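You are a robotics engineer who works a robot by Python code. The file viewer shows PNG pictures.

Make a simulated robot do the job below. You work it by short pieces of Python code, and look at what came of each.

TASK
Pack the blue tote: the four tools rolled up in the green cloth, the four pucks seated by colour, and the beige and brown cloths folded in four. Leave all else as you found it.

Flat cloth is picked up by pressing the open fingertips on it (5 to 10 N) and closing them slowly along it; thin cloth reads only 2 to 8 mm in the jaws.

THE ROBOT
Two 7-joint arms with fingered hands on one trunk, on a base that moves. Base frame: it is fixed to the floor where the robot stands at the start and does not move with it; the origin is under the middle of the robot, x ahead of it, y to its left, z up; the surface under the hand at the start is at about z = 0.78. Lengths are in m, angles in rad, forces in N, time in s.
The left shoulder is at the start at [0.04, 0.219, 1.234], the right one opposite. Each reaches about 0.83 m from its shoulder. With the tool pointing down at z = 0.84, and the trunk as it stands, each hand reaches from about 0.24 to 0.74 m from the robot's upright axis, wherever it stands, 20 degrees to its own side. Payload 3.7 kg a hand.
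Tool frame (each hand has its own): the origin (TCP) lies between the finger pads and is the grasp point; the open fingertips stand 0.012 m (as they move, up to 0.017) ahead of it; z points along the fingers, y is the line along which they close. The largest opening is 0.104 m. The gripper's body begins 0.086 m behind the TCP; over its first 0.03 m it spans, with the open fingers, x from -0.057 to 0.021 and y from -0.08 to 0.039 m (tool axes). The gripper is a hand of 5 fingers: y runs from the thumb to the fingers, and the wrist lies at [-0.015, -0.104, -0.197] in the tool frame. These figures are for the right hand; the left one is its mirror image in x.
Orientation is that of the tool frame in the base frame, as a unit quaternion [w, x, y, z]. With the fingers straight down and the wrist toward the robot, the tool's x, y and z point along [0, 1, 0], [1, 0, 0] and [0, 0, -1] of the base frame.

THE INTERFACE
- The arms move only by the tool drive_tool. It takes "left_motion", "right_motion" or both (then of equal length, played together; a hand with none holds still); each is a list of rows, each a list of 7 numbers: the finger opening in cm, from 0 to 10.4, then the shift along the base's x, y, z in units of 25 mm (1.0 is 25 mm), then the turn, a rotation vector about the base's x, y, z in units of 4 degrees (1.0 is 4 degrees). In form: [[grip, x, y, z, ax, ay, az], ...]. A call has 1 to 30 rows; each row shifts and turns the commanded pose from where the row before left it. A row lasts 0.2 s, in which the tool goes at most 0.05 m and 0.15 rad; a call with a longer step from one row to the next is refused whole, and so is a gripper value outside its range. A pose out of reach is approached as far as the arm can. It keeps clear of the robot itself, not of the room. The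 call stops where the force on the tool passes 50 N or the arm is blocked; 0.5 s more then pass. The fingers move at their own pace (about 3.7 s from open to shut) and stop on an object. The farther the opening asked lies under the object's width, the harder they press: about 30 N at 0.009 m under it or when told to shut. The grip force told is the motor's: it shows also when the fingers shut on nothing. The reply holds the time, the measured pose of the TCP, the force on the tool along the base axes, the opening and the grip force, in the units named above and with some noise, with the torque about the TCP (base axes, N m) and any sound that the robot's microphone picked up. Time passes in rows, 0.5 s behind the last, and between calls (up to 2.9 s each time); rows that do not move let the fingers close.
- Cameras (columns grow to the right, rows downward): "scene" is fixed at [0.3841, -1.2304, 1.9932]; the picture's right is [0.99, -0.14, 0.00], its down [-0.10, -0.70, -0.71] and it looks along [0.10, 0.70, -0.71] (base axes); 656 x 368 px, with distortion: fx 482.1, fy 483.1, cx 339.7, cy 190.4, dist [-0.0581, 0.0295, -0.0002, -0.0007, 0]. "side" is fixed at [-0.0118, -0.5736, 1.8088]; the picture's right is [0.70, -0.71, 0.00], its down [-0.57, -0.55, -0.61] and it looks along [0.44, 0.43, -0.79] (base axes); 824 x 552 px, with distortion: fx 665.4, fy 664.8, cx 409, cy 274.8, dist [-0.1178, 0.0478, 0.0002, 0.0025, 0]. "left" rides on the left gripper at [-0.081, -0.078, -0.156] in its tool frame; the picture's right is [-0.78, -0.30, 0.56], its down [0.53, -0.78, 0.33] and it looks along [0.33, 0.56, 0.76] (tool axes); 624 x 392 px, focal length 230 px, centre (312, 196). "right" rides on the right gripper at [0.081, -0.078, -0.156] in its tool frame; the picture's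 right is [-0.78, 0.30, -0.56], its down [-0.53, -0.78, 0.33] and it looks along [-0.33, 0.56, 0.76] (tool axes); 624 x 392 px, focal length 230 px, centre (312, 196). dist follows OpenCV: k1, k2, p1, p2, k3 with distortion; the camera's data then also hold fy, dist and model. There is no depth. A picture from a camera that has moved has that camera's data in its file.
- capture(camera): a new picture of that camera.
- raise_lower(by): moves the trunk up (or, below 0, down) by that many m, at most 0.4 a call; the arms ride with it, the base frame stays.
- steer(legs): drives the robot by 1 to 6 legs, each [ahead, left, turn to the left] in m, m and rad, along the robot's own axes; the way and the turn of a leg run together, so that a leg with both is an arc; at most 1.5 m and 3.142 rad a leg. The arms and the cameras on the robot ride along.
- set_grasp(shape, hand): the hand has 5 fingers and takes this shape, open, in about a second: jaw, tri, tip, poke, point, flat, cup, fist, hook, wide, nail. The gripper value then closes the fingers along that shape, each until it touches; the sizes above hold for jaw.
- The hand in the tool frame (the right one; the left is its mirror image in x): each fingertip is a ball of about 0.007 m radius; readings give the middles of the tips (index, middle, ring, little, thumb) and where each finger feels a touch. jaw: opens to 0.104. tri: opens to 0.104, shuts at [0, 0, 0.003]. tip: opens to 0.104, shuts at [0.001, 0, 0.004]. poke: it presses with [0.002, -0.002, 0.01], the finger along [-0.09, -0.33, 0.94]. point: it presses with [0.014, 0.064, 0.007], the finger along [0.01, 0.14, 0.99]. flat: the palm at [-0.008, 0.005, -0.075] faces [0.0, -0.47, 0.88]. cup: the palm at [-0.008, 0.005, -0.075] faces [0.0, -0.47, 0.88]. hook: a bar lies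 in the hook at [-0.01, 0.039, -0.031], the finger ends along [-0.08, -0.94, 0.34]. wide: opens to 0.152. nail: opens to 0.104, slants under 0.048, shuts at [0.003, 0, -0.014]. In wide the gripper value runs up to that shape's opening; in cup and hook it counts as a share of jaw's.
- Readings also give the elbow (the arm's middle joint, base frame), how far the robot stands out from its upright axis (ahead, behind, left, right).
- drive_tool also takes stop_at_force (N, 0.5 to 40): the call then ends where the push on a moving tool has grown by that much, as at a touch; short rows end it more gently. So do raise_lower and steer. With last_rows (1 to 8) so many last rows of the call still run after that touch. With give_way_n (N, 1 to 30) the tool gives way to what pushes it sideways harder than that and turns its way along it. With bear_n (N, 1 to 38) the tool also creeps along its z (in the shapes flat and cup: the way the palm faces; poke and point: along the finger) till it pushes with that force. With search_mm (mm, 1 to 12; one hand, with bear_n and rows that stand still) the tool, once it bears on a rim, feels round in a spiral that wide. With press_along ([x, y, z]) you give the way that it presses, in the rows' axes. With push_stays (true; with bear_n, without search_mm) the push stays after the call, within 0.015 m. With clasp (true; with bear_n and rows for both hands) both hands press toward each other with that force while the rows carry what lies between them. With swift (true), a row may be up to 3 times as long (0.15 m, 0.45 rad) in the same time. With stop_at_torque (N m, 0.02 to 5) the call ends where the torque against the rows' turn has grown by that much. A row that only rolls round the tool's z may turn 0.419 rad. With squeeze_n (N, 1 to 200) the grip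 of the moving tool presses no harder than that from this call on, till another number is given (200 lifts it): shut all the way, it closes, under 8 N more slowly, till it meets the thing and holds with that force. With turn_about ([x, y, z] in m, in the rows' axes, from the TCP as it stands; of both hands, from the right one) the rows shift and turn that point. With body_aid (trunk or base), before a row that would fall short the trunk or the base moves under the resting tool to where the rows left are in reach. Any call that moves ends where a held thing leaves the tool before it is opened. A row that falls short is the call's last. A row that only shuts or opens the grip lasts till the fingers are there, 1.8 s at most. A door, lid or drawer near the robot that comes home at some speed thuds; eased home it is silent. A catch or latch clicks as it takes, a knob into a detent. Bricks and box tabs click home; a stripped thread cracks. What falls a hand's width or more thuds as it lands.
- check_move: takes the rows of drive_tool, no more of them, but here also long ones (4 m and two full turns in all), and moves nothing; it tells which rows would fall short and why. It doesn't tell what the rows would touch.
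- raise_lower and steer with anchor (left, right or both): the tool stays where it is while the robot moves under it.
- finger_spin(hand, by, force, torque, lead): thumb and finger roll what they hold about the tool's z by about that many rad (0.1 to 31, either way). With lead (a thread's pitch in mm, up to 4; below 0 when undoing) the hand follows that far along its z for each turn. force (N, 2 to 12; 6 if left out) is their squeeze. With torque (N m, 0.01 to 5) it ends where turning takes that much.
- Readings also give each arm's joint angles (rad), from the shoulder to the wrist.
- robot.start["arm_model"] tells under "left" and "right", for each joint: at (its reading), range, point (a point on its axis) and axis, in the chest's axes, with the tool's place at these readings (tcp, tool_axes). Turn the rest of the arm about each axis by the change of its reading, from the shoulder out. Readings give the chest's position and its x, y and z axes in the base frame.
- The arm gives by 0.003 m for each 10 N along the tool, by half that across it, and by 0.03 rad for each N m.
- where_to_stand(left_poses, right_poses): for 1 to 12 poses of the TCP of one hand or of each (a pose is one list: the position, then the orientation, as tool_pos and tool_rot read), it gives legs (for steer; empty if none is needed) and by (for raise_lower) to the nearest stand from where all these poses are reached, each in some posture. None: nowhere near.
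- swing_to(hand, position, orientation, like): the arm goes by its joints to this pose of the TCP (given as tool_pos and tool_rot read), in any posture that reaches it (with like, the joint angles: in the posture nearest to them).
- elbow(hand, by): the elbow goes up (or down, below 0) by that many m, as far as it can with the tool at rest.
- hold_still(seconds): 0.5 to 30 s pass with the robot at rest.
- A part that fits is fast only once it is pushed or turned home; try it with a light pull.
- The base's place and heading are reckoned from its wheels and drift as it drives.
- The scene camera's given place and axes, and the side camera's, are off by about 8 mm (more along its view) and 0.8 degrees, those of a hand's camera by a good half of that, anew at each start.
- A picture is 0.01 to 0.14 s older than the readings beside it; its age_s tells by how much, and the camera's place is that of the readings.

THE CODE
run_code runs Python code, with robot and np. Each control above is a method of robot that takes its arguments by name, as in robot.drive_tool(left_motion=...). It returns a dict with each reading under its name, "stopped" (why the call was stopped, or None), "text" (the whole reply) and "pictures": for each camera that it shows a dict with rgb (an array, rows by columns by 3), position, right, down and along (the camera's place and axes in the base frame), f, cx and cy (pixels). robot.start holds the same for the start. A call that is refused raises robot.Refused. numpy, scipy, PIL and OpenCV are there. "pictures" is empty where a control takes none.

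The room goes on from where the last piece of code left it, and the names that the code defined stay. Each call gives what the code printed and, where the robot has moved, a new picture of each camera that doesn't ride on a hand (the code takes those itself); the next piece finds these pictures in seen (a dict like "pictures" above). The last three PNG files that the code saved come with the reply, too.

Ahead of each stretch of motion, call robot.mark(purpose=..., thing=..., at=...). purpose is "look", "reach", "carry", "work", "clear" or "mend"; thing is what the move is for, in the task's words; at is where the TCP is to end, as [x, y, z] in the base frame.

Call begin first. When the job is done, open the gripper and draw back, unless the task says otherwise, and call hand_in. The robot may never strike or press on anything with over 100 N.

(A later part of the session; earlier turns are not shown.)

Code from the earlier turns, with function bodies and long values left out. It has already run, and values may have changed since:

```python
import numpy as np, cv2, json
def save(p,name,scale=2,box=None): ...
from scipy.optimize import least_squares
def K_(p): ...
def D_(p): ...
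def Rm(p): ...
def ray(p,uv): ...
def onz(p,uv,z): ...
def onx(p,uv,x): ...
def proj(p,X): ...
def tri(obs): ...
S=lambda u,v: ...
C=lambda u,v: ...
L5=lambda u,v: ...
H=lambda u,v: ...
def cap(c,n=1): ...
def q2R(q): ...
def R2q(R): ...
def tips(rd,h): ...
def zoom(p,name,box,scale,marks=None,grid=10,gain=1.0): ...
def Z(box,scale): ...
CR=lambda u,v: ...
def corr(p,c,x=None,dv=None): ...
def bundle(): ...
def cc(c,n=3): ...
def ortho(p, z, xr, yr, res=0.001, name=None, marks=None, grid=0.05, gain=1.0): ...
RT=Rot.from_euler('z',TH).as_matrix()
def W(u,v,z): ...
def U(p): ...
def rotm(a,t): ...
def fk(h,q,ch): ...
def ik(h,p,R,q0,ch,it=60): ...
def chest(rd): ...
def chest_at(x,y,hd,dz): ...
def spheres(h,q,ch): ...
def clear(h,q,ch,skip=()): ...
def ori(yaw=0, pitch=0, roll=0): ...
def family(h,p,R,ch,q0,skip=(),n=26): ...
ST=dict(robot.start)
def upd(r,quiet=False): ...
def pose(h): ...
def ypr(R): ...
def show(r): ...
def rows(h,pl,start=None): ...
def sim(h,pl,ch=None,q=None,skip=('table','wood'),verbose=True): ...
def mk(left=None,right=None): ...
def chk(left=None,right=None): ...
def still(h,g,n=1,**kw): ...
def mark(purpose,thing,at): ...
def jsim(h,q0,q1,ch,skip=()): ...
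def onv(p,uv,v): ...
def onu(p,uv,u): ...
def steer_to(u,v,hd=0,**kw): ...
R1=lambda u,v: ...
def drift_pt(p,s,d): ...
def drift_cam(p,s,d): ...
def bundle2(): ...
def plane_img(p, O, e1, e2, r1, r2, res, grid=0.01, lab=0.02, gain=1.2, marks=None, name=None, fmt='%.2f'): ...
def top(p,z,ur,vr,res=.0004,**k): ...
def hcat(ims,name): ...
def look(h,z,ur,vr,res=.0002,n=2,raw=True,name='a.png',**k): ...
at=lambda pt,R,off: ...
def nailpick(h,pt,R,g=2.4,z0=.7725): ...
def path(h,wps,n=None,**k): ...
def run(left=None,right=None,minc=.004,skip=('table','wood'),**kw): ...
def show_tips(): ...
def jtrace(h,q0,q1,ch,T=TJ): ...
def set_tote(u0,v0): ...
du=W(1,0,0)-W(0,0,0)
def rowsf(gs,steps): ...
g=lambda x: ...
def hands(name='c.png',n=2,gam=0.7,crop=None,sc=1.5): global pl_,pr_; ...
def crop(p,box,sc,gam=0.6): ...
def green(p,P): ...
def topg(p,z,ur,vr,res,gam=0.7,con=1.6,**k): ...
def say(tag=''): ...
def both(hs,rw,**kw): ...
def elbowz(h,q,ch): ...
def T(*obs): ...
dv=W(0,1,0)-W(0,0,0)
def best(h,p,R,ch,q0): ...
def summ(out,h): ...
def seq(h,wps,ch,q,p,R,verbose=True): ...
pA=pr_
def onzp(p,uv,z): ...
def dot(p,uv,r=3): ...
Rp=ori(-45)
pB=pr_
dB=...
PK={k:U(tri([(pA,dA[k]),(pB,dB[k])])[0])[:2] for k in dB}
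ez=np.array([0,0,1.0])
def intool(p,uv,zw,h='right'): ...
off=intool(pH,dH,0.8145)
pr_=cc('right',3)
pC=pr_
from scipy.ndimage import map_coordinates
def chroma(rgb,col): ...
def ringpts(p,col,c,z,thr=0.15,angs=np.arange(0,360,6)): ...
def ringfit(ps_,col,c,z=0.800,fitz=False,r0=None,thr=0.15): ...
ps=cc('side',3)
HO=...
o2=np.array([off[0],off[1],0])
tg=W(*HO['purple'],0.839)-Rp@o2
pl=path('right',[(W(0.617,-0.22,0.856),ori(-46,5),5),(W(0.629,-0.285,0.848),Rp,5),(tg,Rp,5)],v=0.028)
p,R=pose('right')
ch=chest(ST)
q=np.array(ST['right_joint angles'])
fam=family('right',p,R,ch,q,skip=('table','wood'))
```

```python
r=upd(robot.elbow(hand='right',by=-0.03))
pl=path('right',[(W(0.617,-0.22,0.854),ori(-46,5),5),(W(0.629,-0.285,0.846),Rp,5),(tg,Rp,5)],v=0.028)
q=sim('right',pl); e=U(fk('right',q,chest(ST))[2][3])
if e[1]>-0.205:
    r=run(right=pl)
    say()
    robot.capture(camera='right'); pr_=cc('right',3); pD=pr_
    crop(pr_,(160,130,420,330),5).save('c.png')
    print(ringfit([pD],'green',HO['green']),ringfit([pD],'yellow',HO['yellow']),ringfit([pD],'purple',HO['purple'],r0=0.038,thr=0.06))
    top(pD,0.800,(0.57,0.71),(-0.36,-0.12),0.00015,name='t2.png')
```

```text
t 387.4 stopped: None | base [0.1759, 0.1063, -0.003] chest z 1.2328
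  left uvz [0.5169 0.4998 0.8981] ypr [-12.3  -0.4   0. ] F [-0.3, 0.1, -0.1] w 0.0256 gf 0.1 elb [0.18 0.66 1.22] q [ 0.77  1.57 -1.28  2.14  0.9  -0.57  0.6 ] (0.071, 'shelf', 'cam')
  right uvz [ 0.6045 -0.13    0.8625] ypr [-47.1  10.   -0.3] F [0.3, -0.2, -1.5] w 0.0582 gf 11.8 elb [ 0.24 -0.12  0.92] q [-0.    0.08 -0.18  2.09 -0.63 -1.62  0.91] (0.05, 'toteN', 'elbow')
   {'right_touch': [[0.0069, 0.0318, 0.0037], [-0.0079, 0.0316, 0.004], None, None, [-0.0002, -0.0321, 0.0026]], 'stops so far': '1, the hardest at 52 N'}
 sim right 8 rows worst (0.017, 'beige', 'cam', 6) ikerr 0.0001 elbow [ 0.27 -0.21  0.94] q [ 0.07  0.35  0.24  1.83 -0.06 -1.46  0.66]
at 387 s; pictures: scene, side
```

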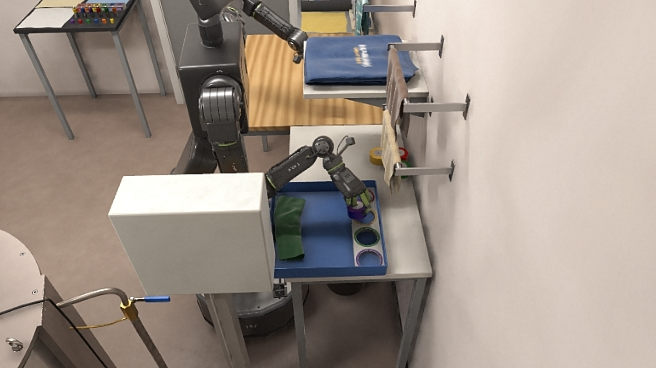

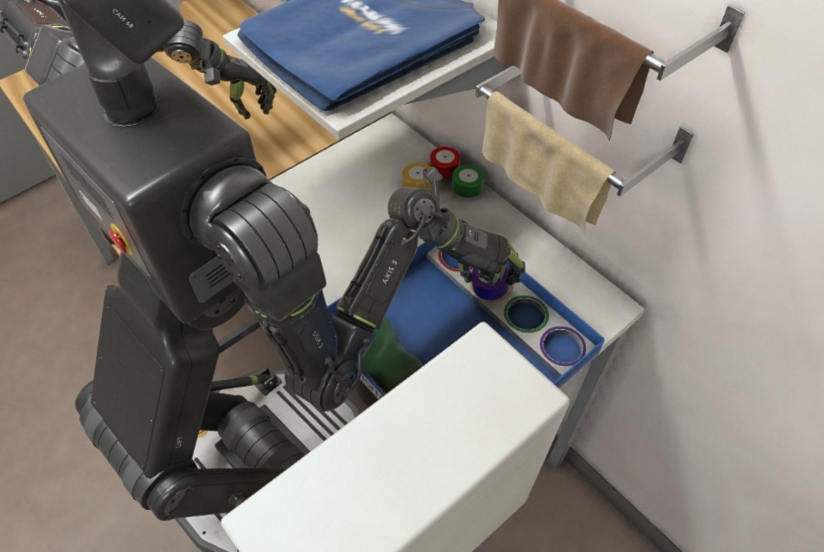

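```python
pl=path('right',[(W(0.620,-0.235,0.853),ori(-46,4),5)],v=0.028)
r=run(right=pl)
if U(ST['right_elbow'])[1]<-0.16: r=upd(robot.elbow(hand='right',by=-0.03))
pl=path('right',[(W(0.629,-0.285,0.846),Rp,5),(tg,Rp,5)],v=0.022)
q=sim('right',pl); e=U(fk('right',q,chest(ST))[2][3])
if e[1]>-0.205:
    r=run(right=pl)
    say()
    robot.capture(camera='right'); pr_=cc('right',3); pD=pr_
    crop(pr_,(160,130,420,330),5).save('c.png')
    print(ringfit([pD],'green',HO['green']),ringfit([pD],'yellow',HO['yellow']),ringfit([pD],'purple',HO['purple'],r0=0.038,thr=0.06))
    top(pD,0.800,(0.57,0.71),(-0.36,-0.12),0.00015,name='t2.png')
```

```text
t 389.3 stopped: None | base [0.1759, 0.1064, -0.003] chest z 1.233
  left uvz [0.5171 0.4989 0.8984] ypr [-12.3  -0.3   0.1] F [-0.2, 0.0, -0.3] w 0.0256 gf 0.0 elb [0.18 0.66 1.22] q [ 0.77  1.57 -1.28  2.14  0.9  -0.57  0.6 ] (0.071, 'shelf', 'cam')
  right uvz [ 0.6202 -0.236   0.8531] ypr [-46.    4.    0.2] F [0.1, -0.2, -1.3] w 0.058 gf 12.2 elb [ 0.26 -0.2   0.93] q [ 0.02  0.32  0.07  2.   -0.21 -1.55  0.84] (0.032, 'beige', 'cam')
   {'right_touch': [[0.0067, 0.0315, 0.004], [-0.0081, 0.031, 0.0042], None, None, [-0.0002, -0.0322, 0.0028]], "right joints allow a turn about the tool's z of": [3.142, -4.363], 'stops so far': '1, the hardest at 52 N'}
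t 390.2 stopped: None | base [0.1759, 0.1063, -0.003] chest z 1.2325
  left uvz [0.5172 0.4995 0.8982] ypr [-12.3  -0.3  -0. ] F [0.1, -0.3, -0.1] w 0.0256 gf 0.1 elb [0.18 0.66 1.22] q [ 0.77  1.57 -1.28  2.14  0.9  -0.57  0.6 ] (0.071, 'shelf', 'cam')
  right uvz [ 0.6201 -0.2347  0.852 ] ypr [-46.    3.8   0.2] F [0.2, -0.3, -1.4] w 0.058 gf 11.3 elb [ 0.26 -0.12  0.92] q [ 0.06  0.08  0.24  2.   -0.34 -1.48  0.58] (0.032, 'beige', 'cam')
   {'right_touch': [[0.0074, 0.0326, 0.0035], [-0.0074, 0.0313, 0.0039], None, None, [0.0, -0.0317, 0.0032]], 'stops so far': '1, the hardest at 52 N'}
 sim right 4 rows worst (0.017, 'beige', 'cam', 2) ikerr 0.0002 elbow [ 0.28 -0.16  0.93] q [ 0.12  0.2   0.37  1.83 -0.16 -1.44  0.48]
t 391.4 stopped: None | base [0.1759, 0.1064, -0.003] chest z 1.232
  left uvz [0.5174 0.4987 0.8985] ypr [-12.4  -0.3   0.1] F [-0.2, -0.4, -0.1] w 0.0256 gf 0.0 elb [0.18 0.66 1.22] q [ 0.78  1.57 -1.28  2.14  0.9  -0.57  0.6 ] (0.07, 'shelf', 'cam')
  right uvz [ 0.6321 -0.2952  0.8388] ypr [-44.8   0.2   0.2] F [0.0, 0.0, -1.4] w 0.058 gf 11.8 elb [ 0.28 -0.18  0.93] q [ 0.09  0.27  0.31  1.85 -0.11 -1.46  0.56] (0.019, 'beige', 'cam')
   {'right_touch': [[0.007, 0.0325, 0.0044], [-0.0087, 0.0311, 0.0043], None, None, [0.0001, -0.0319, 0.0022]], "right joints allow a turn about the tool's z of": [2.967, -3.84], 'stops so far': '1, the hardest at 52 N'}
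 left w 0.0256 gf 0.0 [[-0.0064, 0.0198, 0.0038], [0.0106, 0.0204, 0.0035], [-0.0003, -0.0201, 0.0031]]
 right w 0.058 gf 11.8 [[0.0088, 0.0365, 0.0045], [-0.0093, 0.0356, 0.0045], [-0.0002, -0.0368, 0.0034]]
(array([ 0.6334, -0.2075,  0.0379,  0.8   ]), [60], 3e-05) (array([ 0.6343, -0.1185,  0.0379,  0.8   ]), [21], 3e-05) (array([ 0.6324, -0.2965,  0.038 ,  0.8   ]), [35], 0.00013)
at 391 s; pictures: scene, side, c.png, t2.png
```

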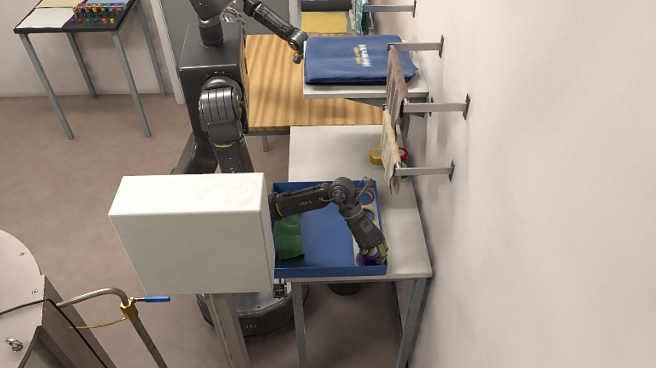

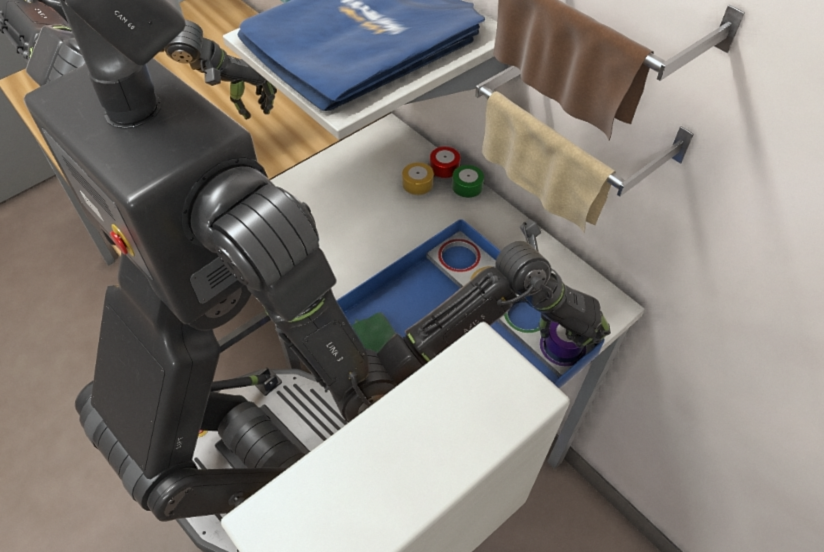

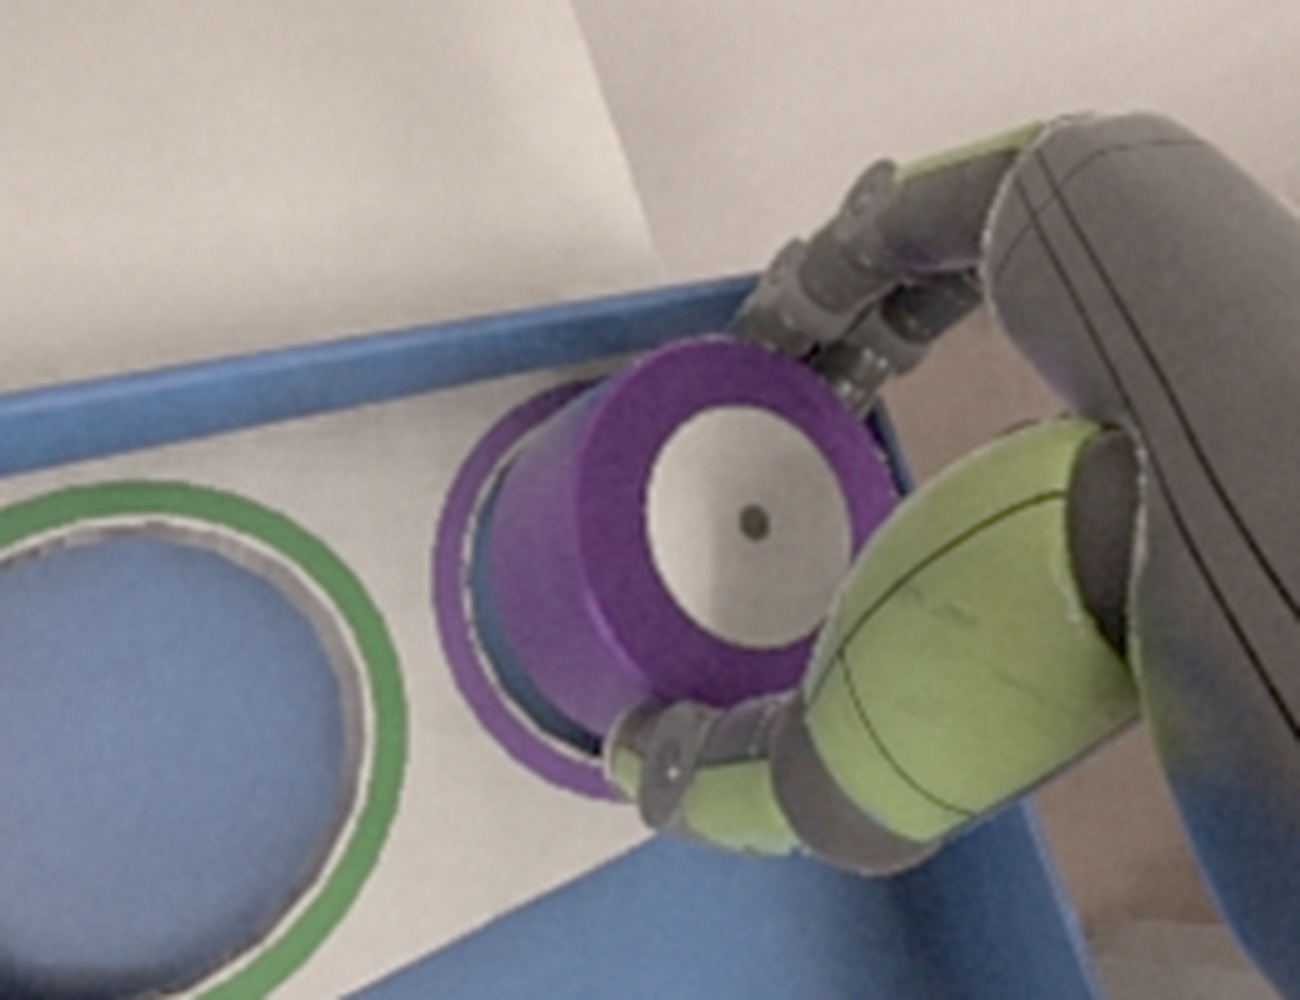

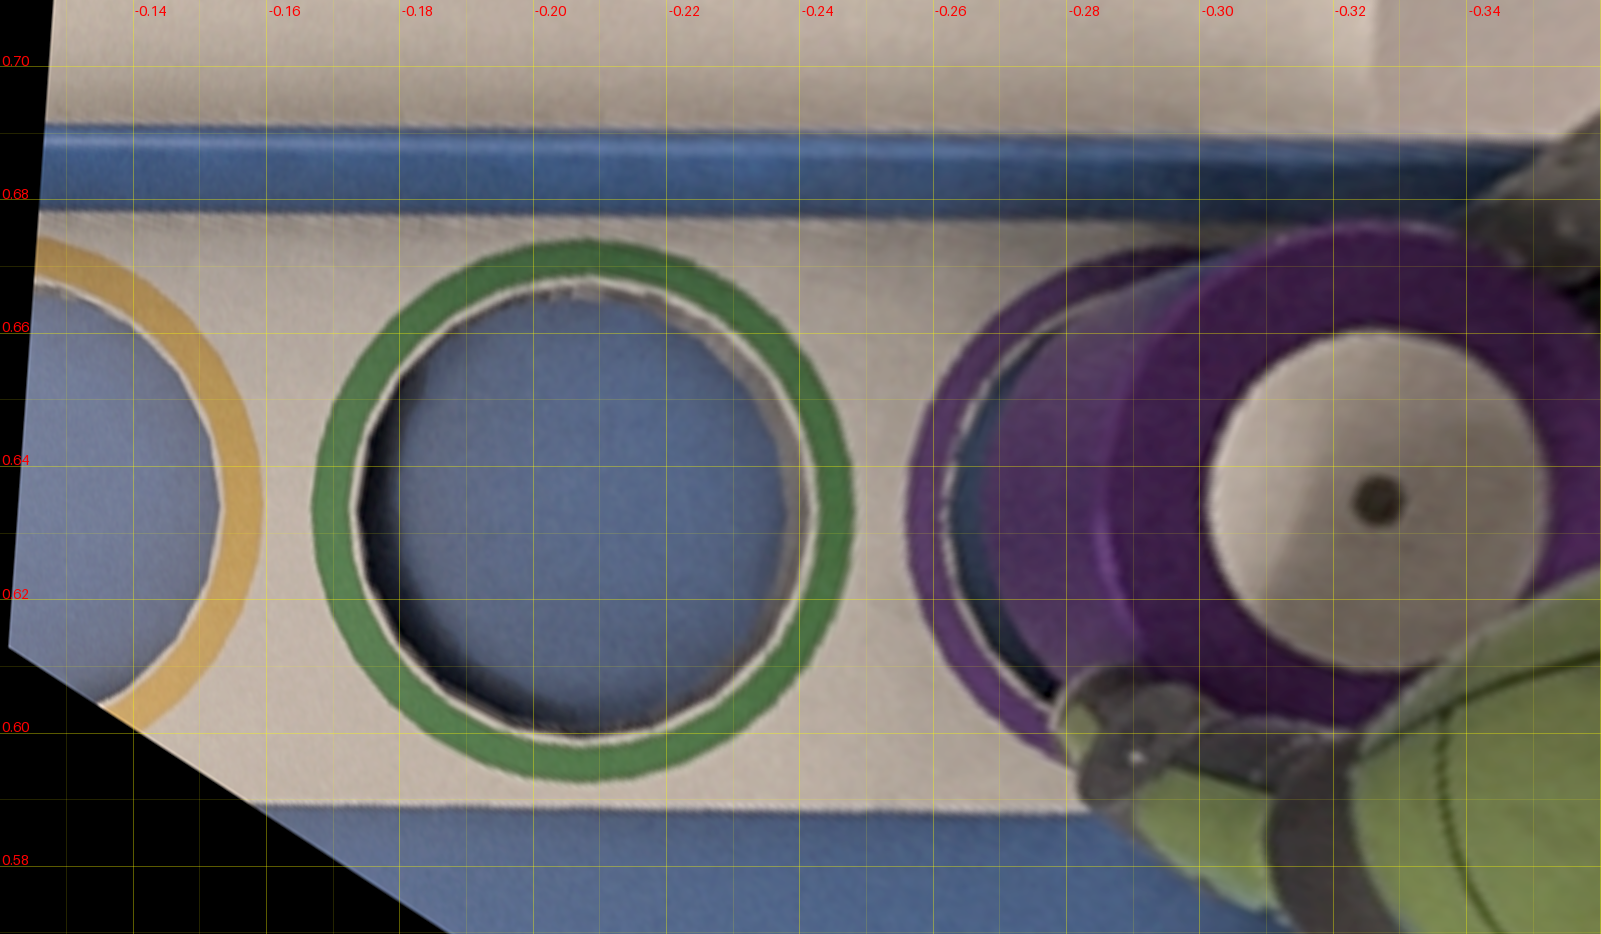

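```python
HO['purple']=np.array([0.6324,-0.2965]); HO['green']=np.array([0.6334,-0.2075])
d_=dot(pD,(310.8,234.4)); print(d_,onzp(pD,d_,U(pose('right')[0])[2]+0.0037))
c=lambda z:W(*HO['purple'],z)-Rp@o2
mark('carry','purple puck',c(0.823))
pl=[(c(z),Rp,5) for z in (0.836,0.833,0.8305,0.828,0.8255,0.823)]
r=run(right=pl,stop_at_force=4)
say()
robot.capture(camera='right'); pr_=cc('right',3)
crop(pr_,(160,130,420,330),5).save('c.png')
```

```text
(np.float64(310.3293256479956), np.float64(234.27176080109308)) [ 0.634  -0.2963  0.8425]
t 393.3 stopped: stopped in row 6 (right hand): the force on the tool changed by as much as was asked; the commanded pose now lies on the row's line, as far along as the tool got | base [0.176, 0.1064, -0.003] chest z 1.2319
  left uvz [0.5171 0.4991 0.8982] ypr [-12.4  -0.3   0.1] F [-0.2, -0.1, 0.1] w 0.0256 gf 0.1 elb [0.18 0.66 1.22] q [ 0.78  1.57 -1.28  2.14  0.9  -0.57  0.6 ] (0.071, 'shelf', 'cam')
  right uvz [ 0.6306 -0.2943  0.8276] ypr [-45.1   0.2  -0.2] F [0.2, 0.6, 0.6] w 0.0578 gf 12.4 elb [ 0.27 -0.18  0.93] q [ 0.08  0.26  0.31  1.82 -0.13 -1.43  0.57] (0.025, 'beige', 'cam')
   {'right_touch': [[0.0063, 0.0317, 0.0039], [-0.0074, 0.0316, 0.0038], None, None, [0.0002, -0.0321, 0.0025]], "right joints allow a turn about the tool's z of": [2.967, -3.665], 'stops so far': '1, the hardest at 52 N', 'stopped in row 6 (right hand)': "the force on the tool changed by as much as was asked; the commanded pose now lies on the row's line, as far along as the tool got"}
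 left w 0.0256 gf 0.1 [[-0.0064, 0.0198, 0.0038], [0.0106, 0.0204, 0.0035], [-0.0003, -0.0201, 0.0031]]
 right w 0.0578 gf 12.4 [[0.0088, 0.0365, 0.0045], [-0.0093, 0.0356, 0.0045], [-0.0001, -0.0379, 0.0029]]
at 393 s; pictures: scene, side, c.png
```

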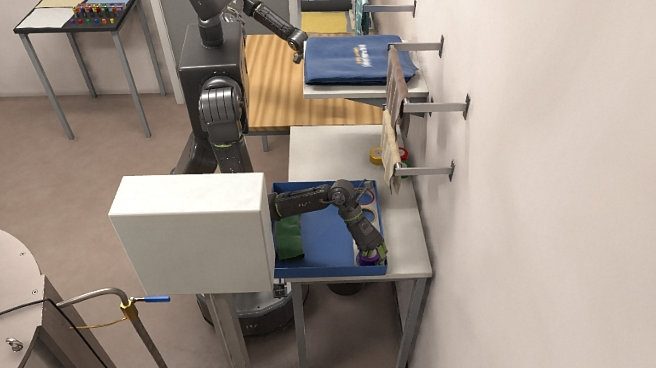

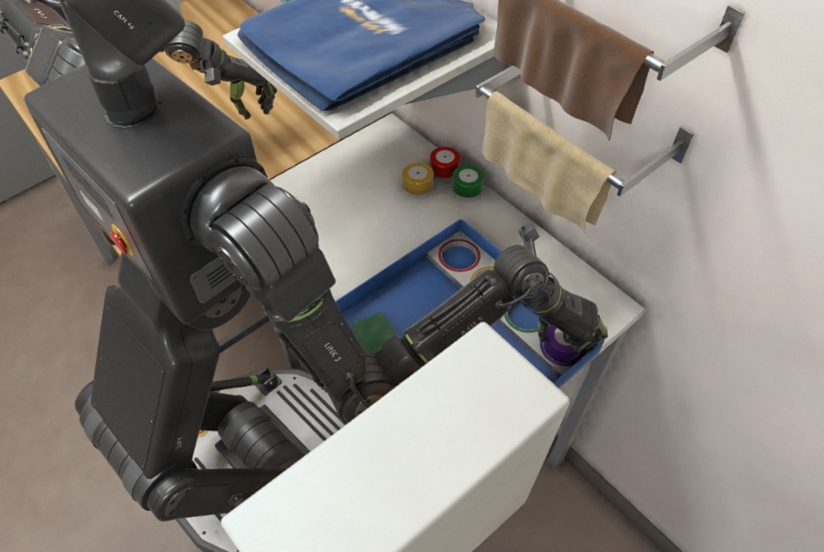

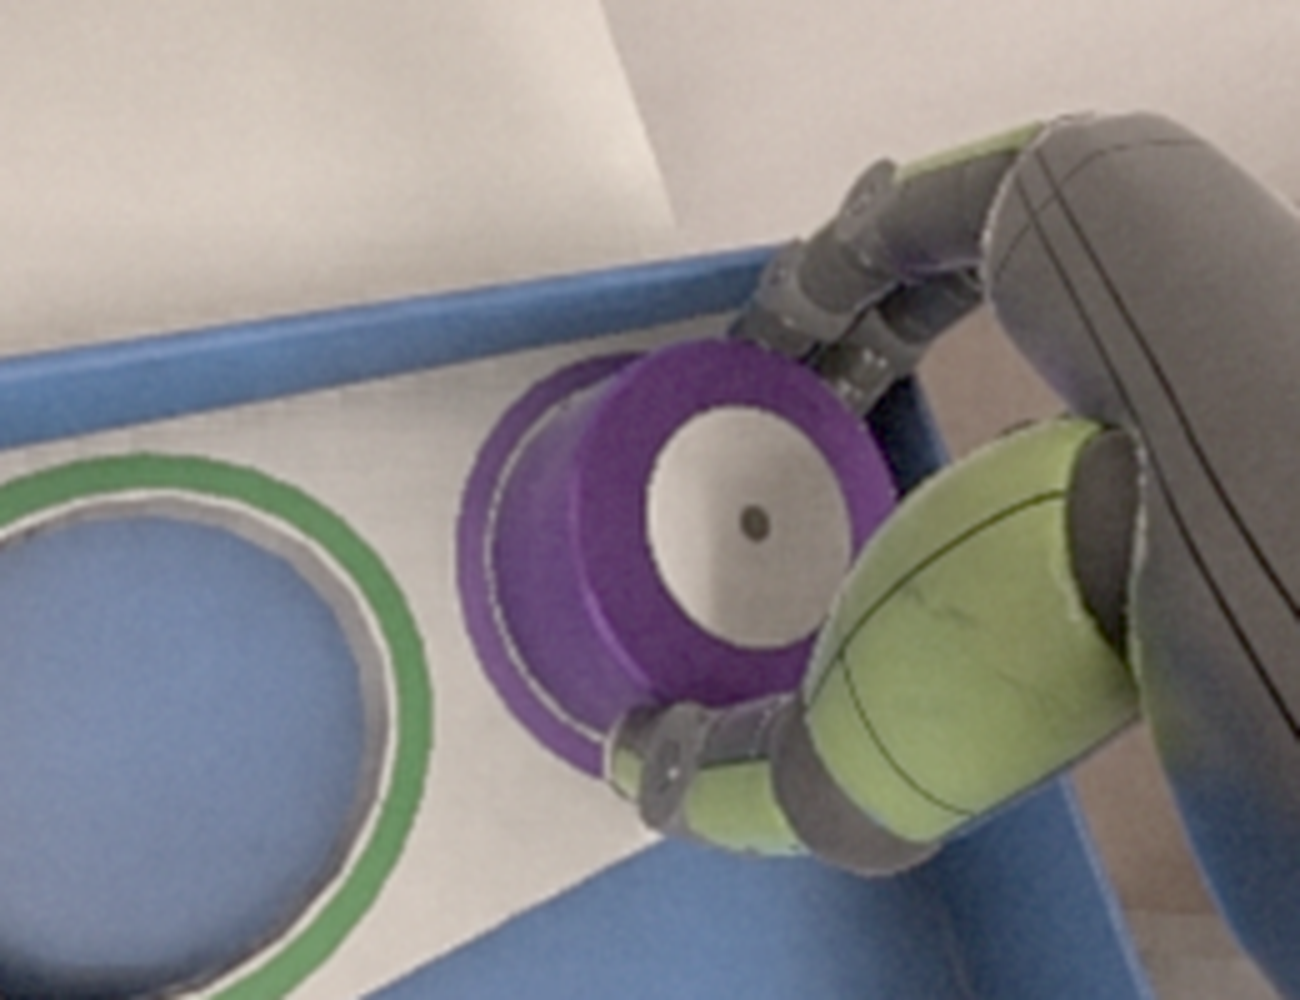

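```python
p,R=pose('right'); y=R[:,1]
mark('clear','purple puck',p+0.03*ez)
pl=[(p-0.0008*y,R,6.4),(p-0.0022*y,R,6.8),(p-0.003*y,R,7.0),(p-0.003*y,R,7.0)]
r=run(right=pl)
say()
robot.capture(camera='right'); pr_=cc('right',3)
crop(pr_,(160,130,420,330),5).save('c.png')
```

```text
t 395.0 stopped: None | base [0.1759, 0.1064, -0.003] chest z 1.2319
  left uvz [0.5169 0.4995 0.8983] ypr [-12.3  -0.3  -0. ] F [-0.1, 0.0, 0.3] w 0.0256 gf 0.1 elb [0.18 0.66 1.22] q [ 0.78  1.57 -1.28  2.14  0.9  -0.57  0.6 ] (0.071, 'shelf', 'cam')
  right uvz [ 0.6285 -0.2925  0.8279] ypr [-45.1   0.3  -0.2] F [-0.5, 2.3, 2.2] w 0.0702 gf 0.1 elb [ 0.27 -0.18  0.93] q [ 0.07  0.26  0.31  1.83 -0.13 -1.43  0.58] (0.027, 'beige', 'cam')
   {'right_touch': [None, [-0.0107, 0.0576, -0.0033], None, None, None], "right joints allow a turn about the tool's z of": [2.967, -3.84], 'stops so far': '1, the hardest at 52 N'}
 left w 0.0256 gf 0.1 [[-0.0064, 0.0198, 0.0038], [0.0106, 0.0204, 0.0035], [-0.0003, -0.0201, 0.0031]]
 right w 0.0702 gf 0.1 [[0.0091, 0.0421, 0.004], [-0.0083, 0.044, 0.004], [-0.0004, -0.0424, 0.0029]]
at 395 s; pictures: scene, side, c.png
```

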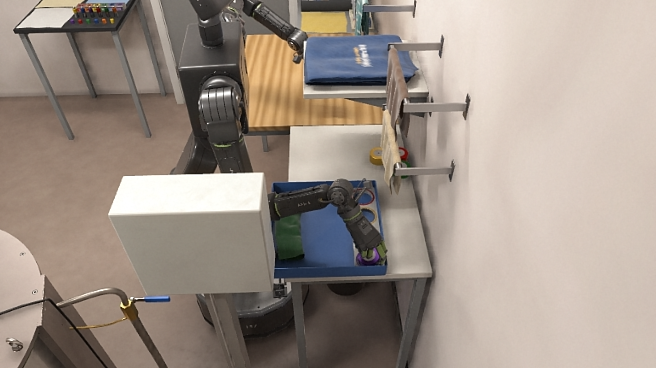

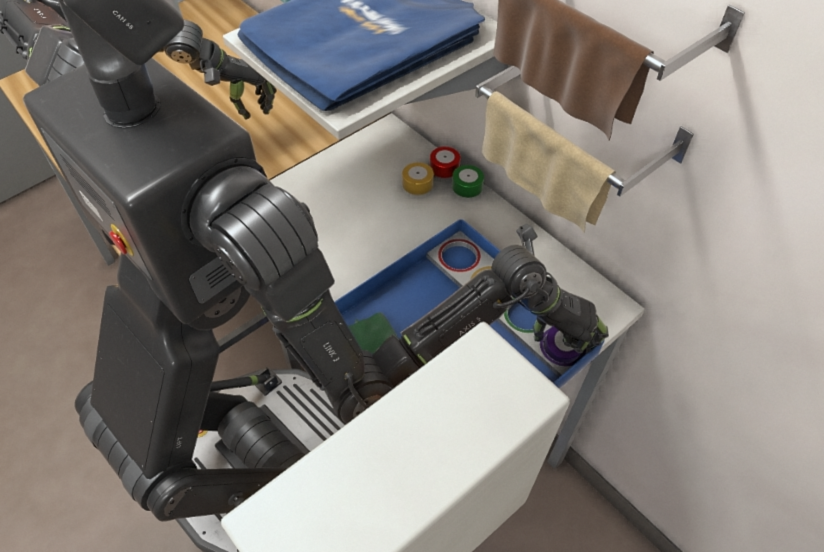

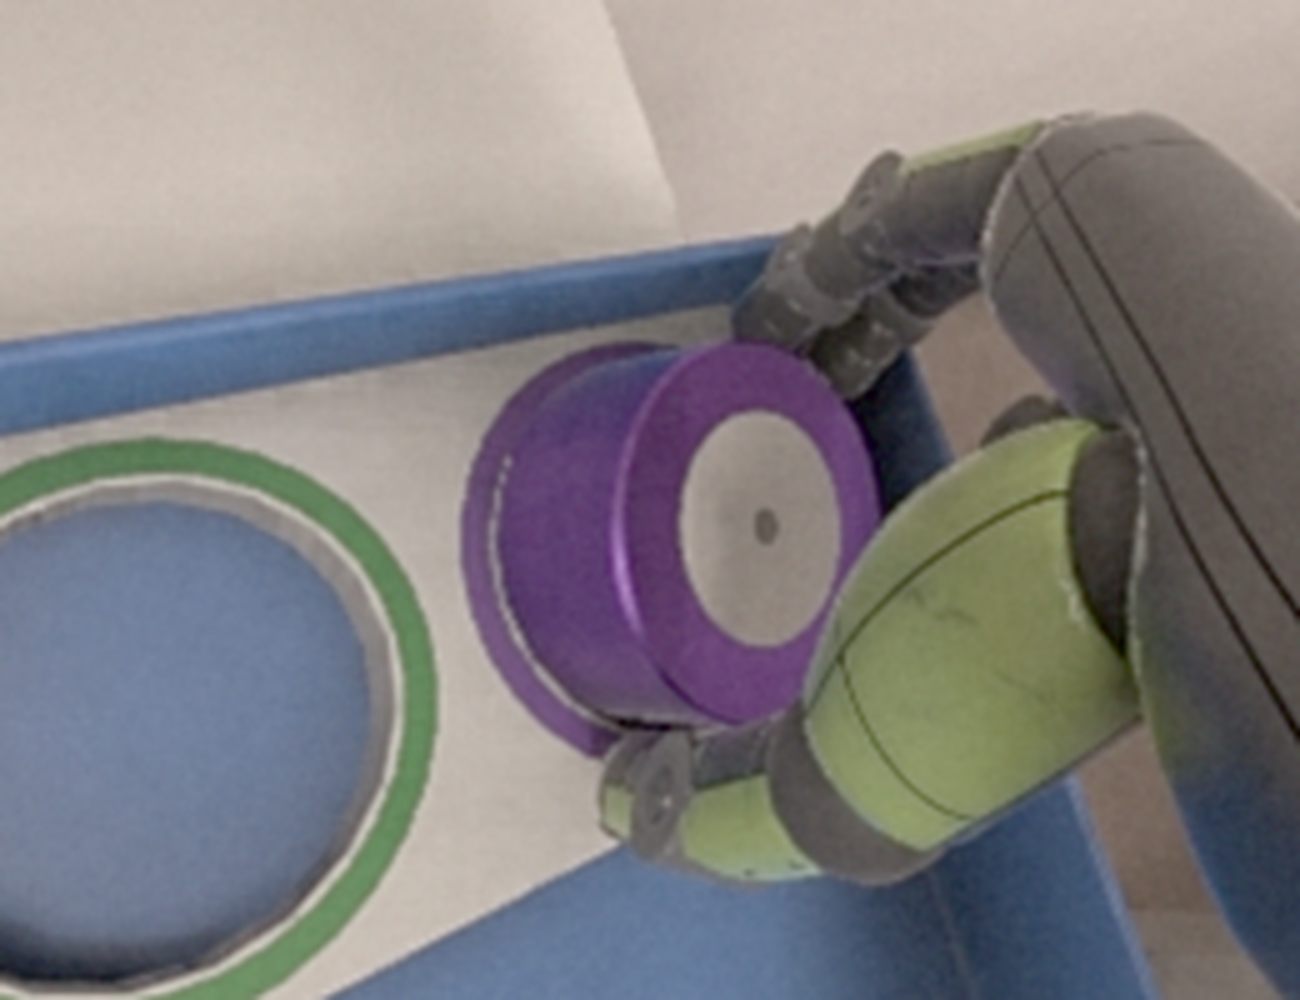

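```python
pE=pr_
def labelpts(p,c,rmax=40,col='purple'):
    A=np.asarray(p['rgb']).astype(float); C=chroma(p['rgb'],col); out=[]
    for a in np.radians(np.arange(0,360,8)):
        rr=np.arange(6,rmax,0.25); x=c[0]+rr*np.cos(a); y=c[1]+rr*np.sin(a)
        pr=map_coordinates(C,[y,x],order=1); lum=map_coordinates(A[...,{'purple':1,'green':0,'red':1,'yellow':2}[col]],[y,x],order=1)
        if pr.max()-pr[:8].mean()<0.3: continue
        i=np.argmax(pr>pr[:8].mean()+0.5*(pr.max()-pr[:8].mean())); 
        j0=max(0,i-12); j1=min(len(rr)-1,i+8); mid=(lum[j0]+lum[j1])/2; seg=lum[j0:j1]; k=np.argmax(seg<mid)
        if k==0: continue
        t=(seg[k-1]-mid)/(seg[k-1]-seg[k]); r=rr[j0+k-1]+0.25*t; out.append((c[0]+r*np.cos(a),c[1]+r*np.sin(a)))
    return np.array(out)
def puckpose(p,c,z0,col='purple',rl=0.0203,n0=(0,0)):
    d=dot(p,c); pts=labelpts(p,d,col=col); rs=[ray(p,x) for x in pts]; O=rs[0][0]@RT; D=np.array([r[1] for r in rs])@RT; o,dd=ray(p,d); dd=dd@RT
    def f(x):
        n=np.array([x[1],x[2],1]); n/=np.linalg.norm(n); C=O+dd*(x[0]-O[2])/dd[2]
        P=O+D*(((C-O)@n)/(D@n))[:,None]; return np.linalg.norm(P-C,axis=1)-rl
    s=least_squares(f,[z0,*n0],loss='cauchy',f_scale=0.0002); x=s.x; C=O+dd*(x[0]-O[2])/dd[2]
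    return C.round(4),np.degrees(np.arctan(x[1:])).round(1),len(pts),round(float(np.median(abs(s.fun))),5)
print('table',puckpose(pB,dB['purple'],0.8145),puckpose(pB,dB['green'],0.8145,'green'))
print('held ',puckpose(pD,(310.5,234.3),0.8425),ringfit([pD],'green',HO['green']))
print('now  ',puckpose(pE,(160+765/5,130+526/5),0.825,n0=(-.1,-.2)),ringfit([pE],'green',HO['green']),ringfit([pE],'purple',HO['purple'],r0=0.038,thr=0.06))
print(np.round([U(t) for t in tips(ST,'right')],4))
ps=cc('side',3); pc=cc('scene',4)
hcat([crop(pc,(345,230,400,280),14),crop(ps,(520,300,620,390),8)],'s.png')
```

```text
table (array([0.7151, 0.1094, 0.8129]), array([-0.2,  0.1]), 45, 8e-05) (array([0.7913, 0.109 , 0.8129]), array([-0.6, -0.2]), 45, 0.0001)
held  (array([ 0.634 , -0.2977,  0.8406]), array([-0.9,  0.4]), 40, 0.00014) (array([ 0.6334, -0.2075,  0.0379,  0.8   ]), [60], 3e-05)
now   (array([ 0.6295, -0.3017,  0.8232]), array([-12.4,  -9. ]), 45, 0.0001) (array([ 0.6334, -0.2072,  0.0379,  0.8   ]), [60], 3e-05) (array([ 0.6331, -0.2964,  0.038 ,  0.8   ]), [26], 0.00071)
[[ 0.6647 -0.3159  0.8241]
 [ 0.6537 -0.3295  0.8241]
 [ 0.606  -0.3053  0.8839]
 [ 0.5975 -0.3117  0.8901]
 [ 0.5983 -0.2628  0.8248]]
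at 395 s; pictures: s.png
```

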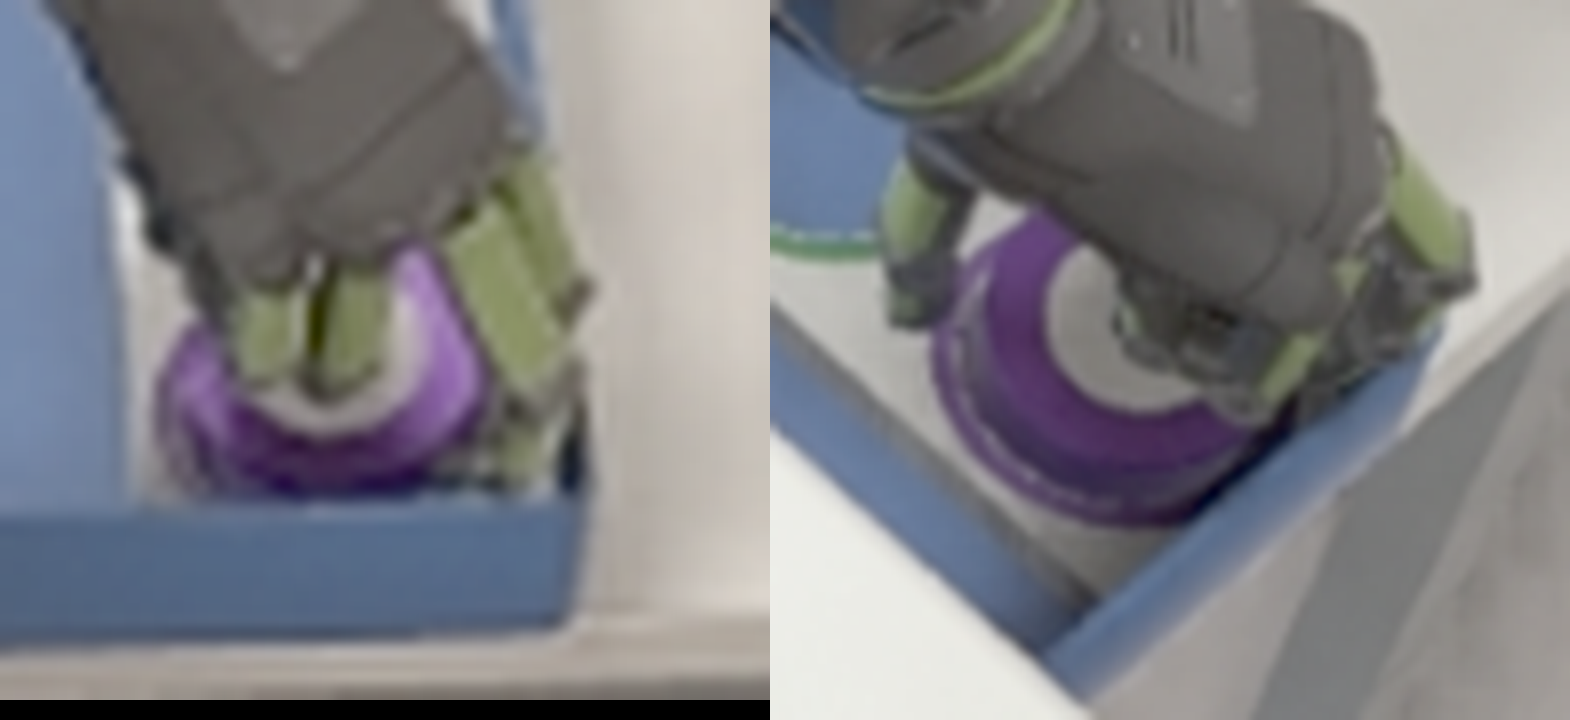

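```python
p,R=pose('right'); IX=np.array([0.0091,0.0421,0.004])
c1=at((0.647,-0.2875,0.838),Rp,IX); print(U(c1))
mark('mend','purple puck',c1)
pl=[(p+0.006*ez,Rp,7.0),(p+0.015*ez,Rp,7.0),(p+0.021*ez+0.3*(c1-p)*[1,1,0],Rp,7.0),(c1+0.009*ez-0.25*(c1-p)*[1,1,0],Rp,7.0),(c1+0.006*ez,Rp,7.0),(c1+0.002*ez,Rp,7.0)]
r=run(right=pl)
dirn=-0.81*du-0.59*dv
rw=rowsf([7.0]*14,[np.zeros(3)]*3+[0.001*dirn]*6+[np.zeros(3)]*5)
r=both(['right'],rw,bear_n=4)
robot.capture(camera='right'); pr_=cc('right',3)
crop(pr_,(180,90,440,290),5).save('c.png')
ps=cc('side',3); pc=cc('scene',4)
hcat([crop(pc,(345,230,400,280),14),crop(ps,(520,300,620,390),8)],'s.png')
print(np.round([U(t) for t in tips(ST,'right')],4))
```

```text
[ 0.6108 -0.2642  0.842 ]
t 396.6 stopped: None | base [0.1759, 0.1063, -0.003] chest z 1.2319
  left uvz [0.517  0.499  0.8984] ypr [-12.3  -0.3   0.1] F [0.1, -0.2, 0.0] w 0.0256 gf 0.0 elb [0.18 0.66 1.22] q [ 0.78  1.57 -1.28  2.14  0.9  -0.57  0.6 ] (0.071, 'shelf', 'cam')
  right uvz [ 0.6109 -0.2646  0.843 ] ypr [-45.2   0.    0.1] F [-0.2, -0.3, 0.1] w 0.0698 gf 0.0 elb [ 0.26 -0.17  0.92] q [ 0.03  0.21  0.28  1.96 -0.16 -1.52  0.59] (0.037, 'beige', 'cam')
   {"right joints allow a turn about the tool's z of": [3.142, -4.014], 'stops so far': '1, the hardest at 52 N'}
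t 399.9 stopped: None | base [0.1759, 0.1064, -0.003] chest z 1.2319
  left uvz [0.5168 0.4995 0.8983] ypr [-12.3  -0.3  -0. ] F [0.0, 0.0, -0.3] w 0.0256 gf 0.0 elb [0.18 0.66 1.22] q [ 0.78  1.57 -1.28  2.14  0.9  -0.57  0.6 ] (0.071, 'shelf', 'cam')
  right uvz [ 0.6066 -0.2683  0.8316] ypr [-45.    0.3   0.2] F [1.2, 0.4, 4.7] w 0.0694 gf 0.0 elb [ 0.25 -0.17  0.92] q [ 0.    0.21  0.29  1.95 -0.16 -1.46  0.59] (0.046, 'beige', 'cam')
   {'left_mean force': [-0.11, 0.13, -0.16], 'right_mean force': [1.1, 0.33, 4.07], 'right_touch': [None, [-0.0116, 0.0416, 0.012], None, None, None], "right joints allow a turn about the tool's z of": [3.142, -4.014], 'stops so far': '1, the hardest at 52 N'}
[[ 0.6429 -0.2916  0.8279]
 [ 0.6295 -0.3042  0.8279]
 [ 0.5837 -0.2814  0.8874]
 [ 0.5752 -0.2879  0.8935]
 [ 0.5764 -0.2386  0.8285]]
at 400 s; pictures: scene, side, c.png, s.png
```

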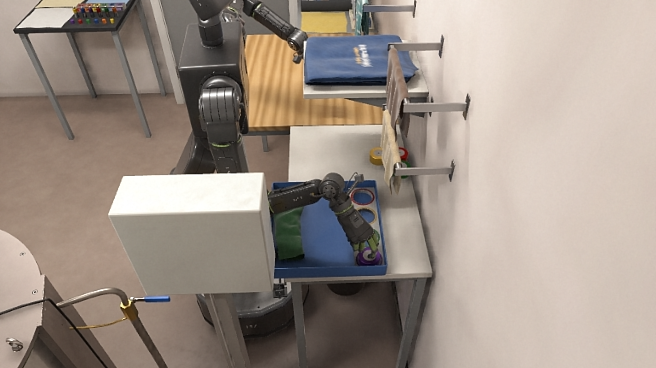

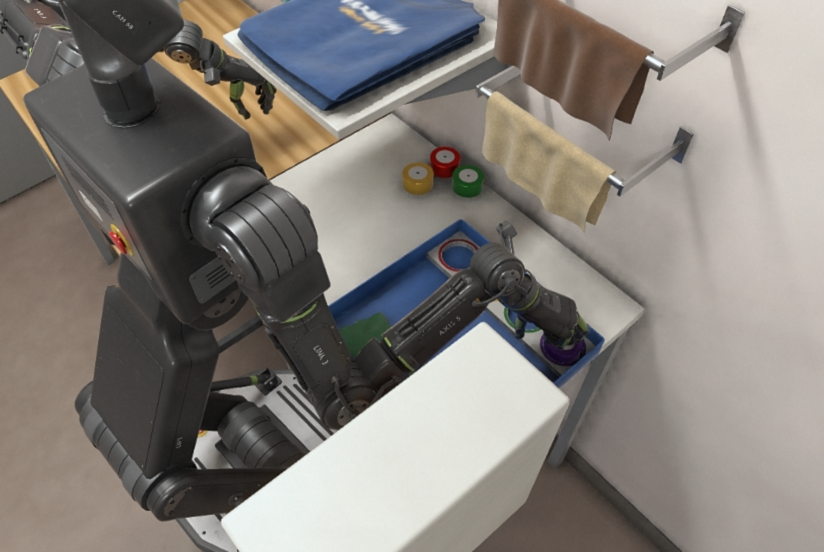

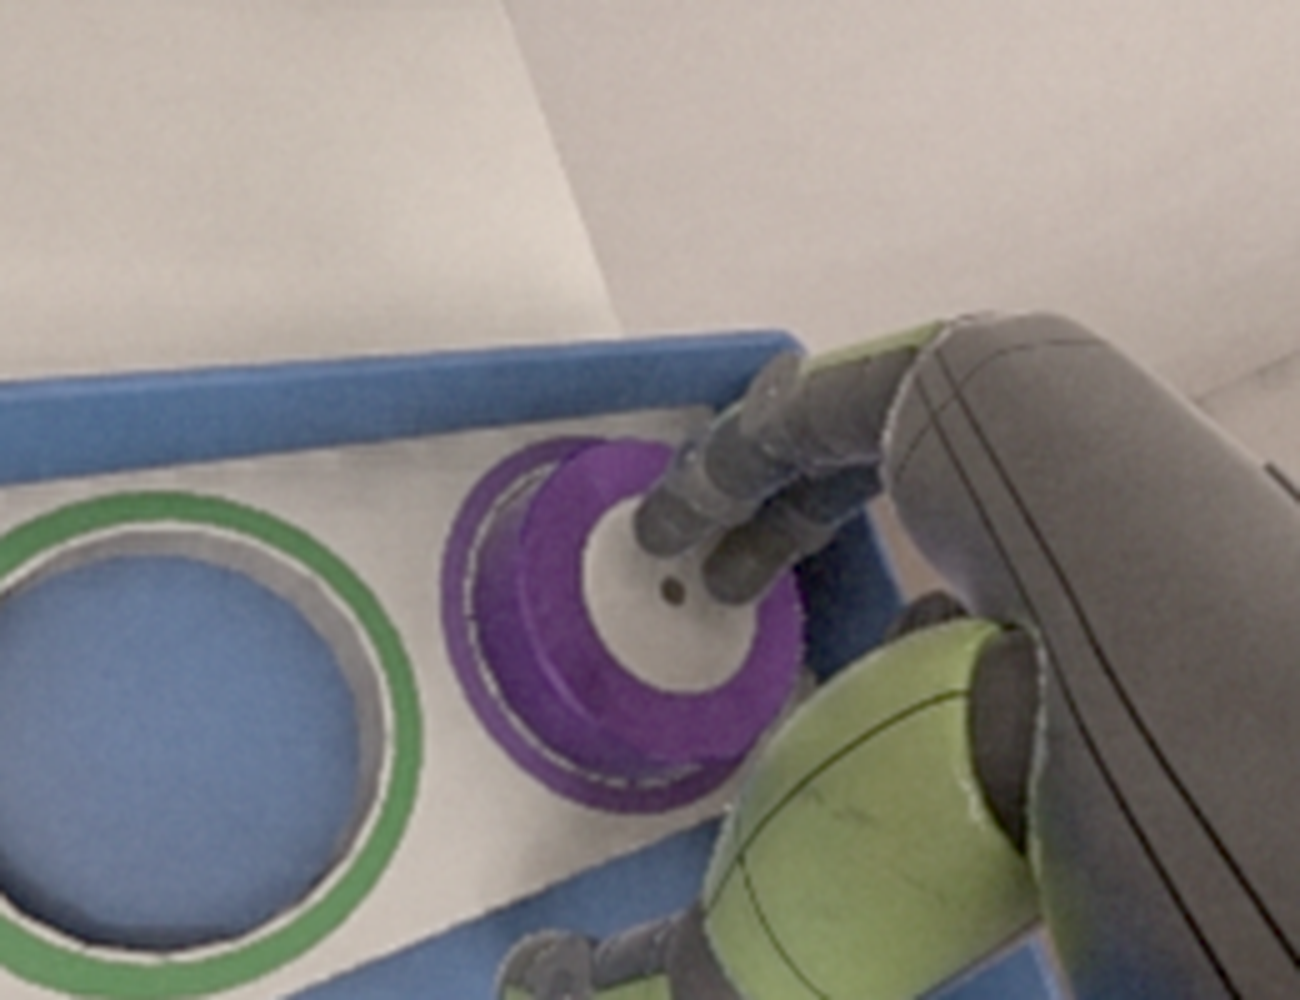

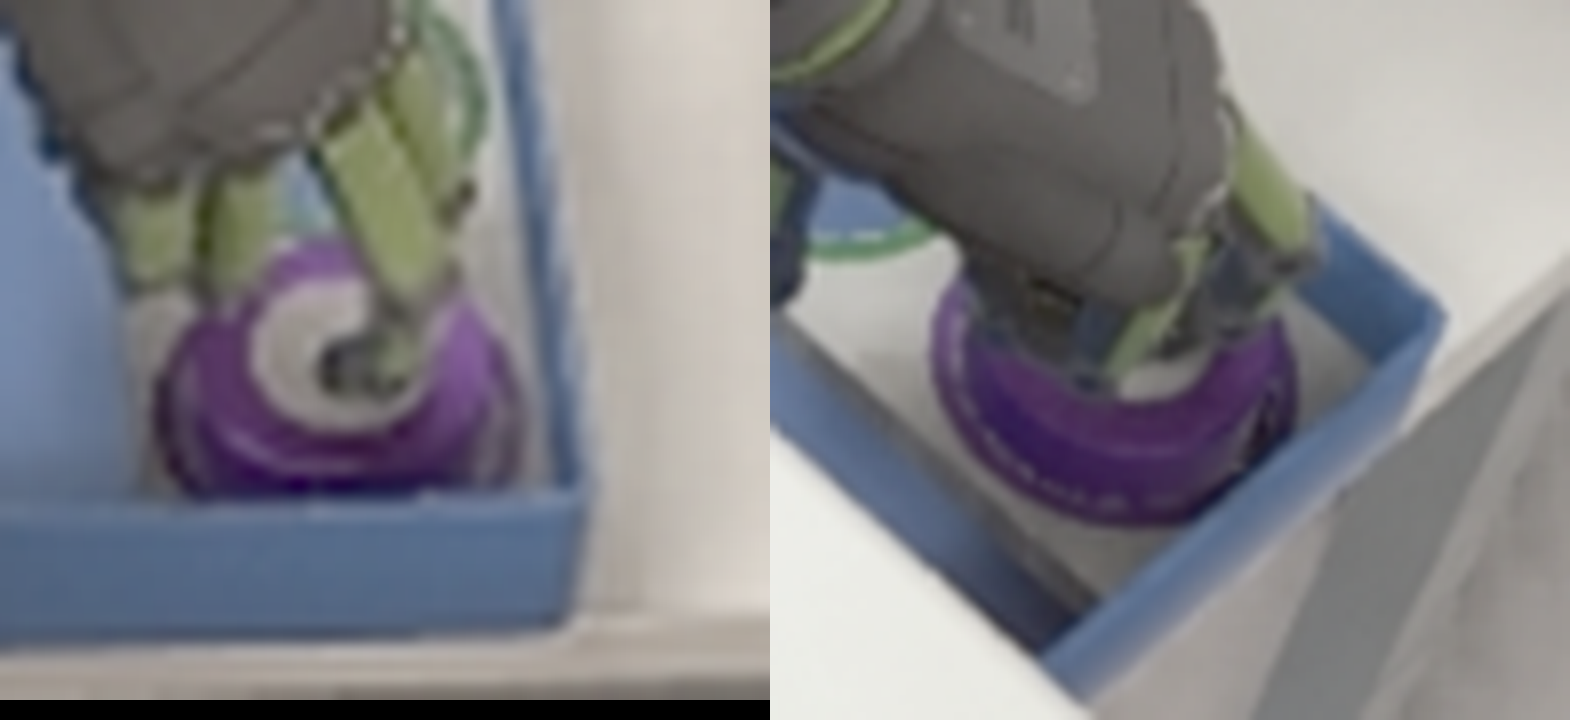

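```python
pF=pr_
print('now  ',puckpose(pF,(180+673/5,90+591/5),0.82,rl=0.0201),ringfit([pF],'green',HO['green'],0.7978),ringfit([pF],'purple',HO['purple'],0.7978,r0=0.0384,thr=0.06))
print('table',puckpose(pB,dB['purple'],0.8145,rl=0.0201))
for nm,p,ks in (('A',pA,('red','yellow')),('C',pC,('red','yellow')),('D',pD,('yellow','green'))):
    print(nm,[ringfit([p],k,HO[k],0.7978)[0] for k in ks])
Rg=ori(-70,0,24)
p,R=pose('right')
plg=path('right',[(W(0.606,-0.262,0.848),Rp,7.2),(W(0.605,-0.16,0.862),ori(-52,4,6),7.2),(W(0.62,-0.02,0.868),ori(-62,4,16),7.2),(W(0.68,0.075,0.860),ori(-68,0,22),7.4),(W(PK['green'][0]-0.018,PK['green'][1]-0.003,0.842),Rg,7.4)],v=0.032)
chk(right=plg)
print([U(p).round(3).tolist() for p,R,g in plg])
```

```text
now   (array([ 0.6315, -0.2951,  0.8189]), array([ 0.8, -0.8]), 35, 8e-05) (array([ 0.6335, -0.2075,  0.0383,  0.7978]), [60], 4e-05) (array([ 0.633 , -0.2986,  0.0384,  0.7978]), [26], 0.00099)
table (array([0.7151, 0.1105, 0.8147]), array([-0.2,  0.1]), 45, 8e-05)
A [array([ 0.6376, -0.0252,  0.0382,  0.7978]), array([ 0.6366, -0.1148,  0.0382,  0.7978])]
C [array([ 0.6366, -0.0274,  0.0385,  0.7978]), array([ 0.6357, -0.1175,  0.0385,  0.7978])]
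D [array([ 0.6344, -0.1178,  0.0383,  0.7978]), array([ 0.6334, -0.2077,  0.0384,  0.7978])]
 sim right 19 rows worst (0.03, 'brk1', 'wrist', 14) ikerr 0.0001 elbow [0.39 0.04 1.  ] q [ 0.58 -0.37 -0.24  1.05 -0.86 -1.42  1.84]
 check: ['every row is in reach']
[[0.606, -0.267, 0.836], [0.606, -0.263, 0.848], [0.605, -0.249, 0.853], [0.605, -0.222, 0.857], [0.605, -0.186, 0.86], [0.605, -0.153, 0.862], [0.606, -0.121, 0.864], [0.609, -0.089, 0.866], [0.613, -0.058, 0.867], [0.618, -0.028, 0.868], [0.627, 0.001, 0.868], [0.641, 0.031, 0.866], [0.661, 0.058, 0.863], [0.682, 0.076, 0.86], [0.707, 0.089, 0.855], [0.734, 0.099, 0.85], [0.755, 0.104, 0.846], [0.768, 0.106, 0.843], [0.773, 0.107, 0.842]]
at 400 s; pictures: scene, side
```

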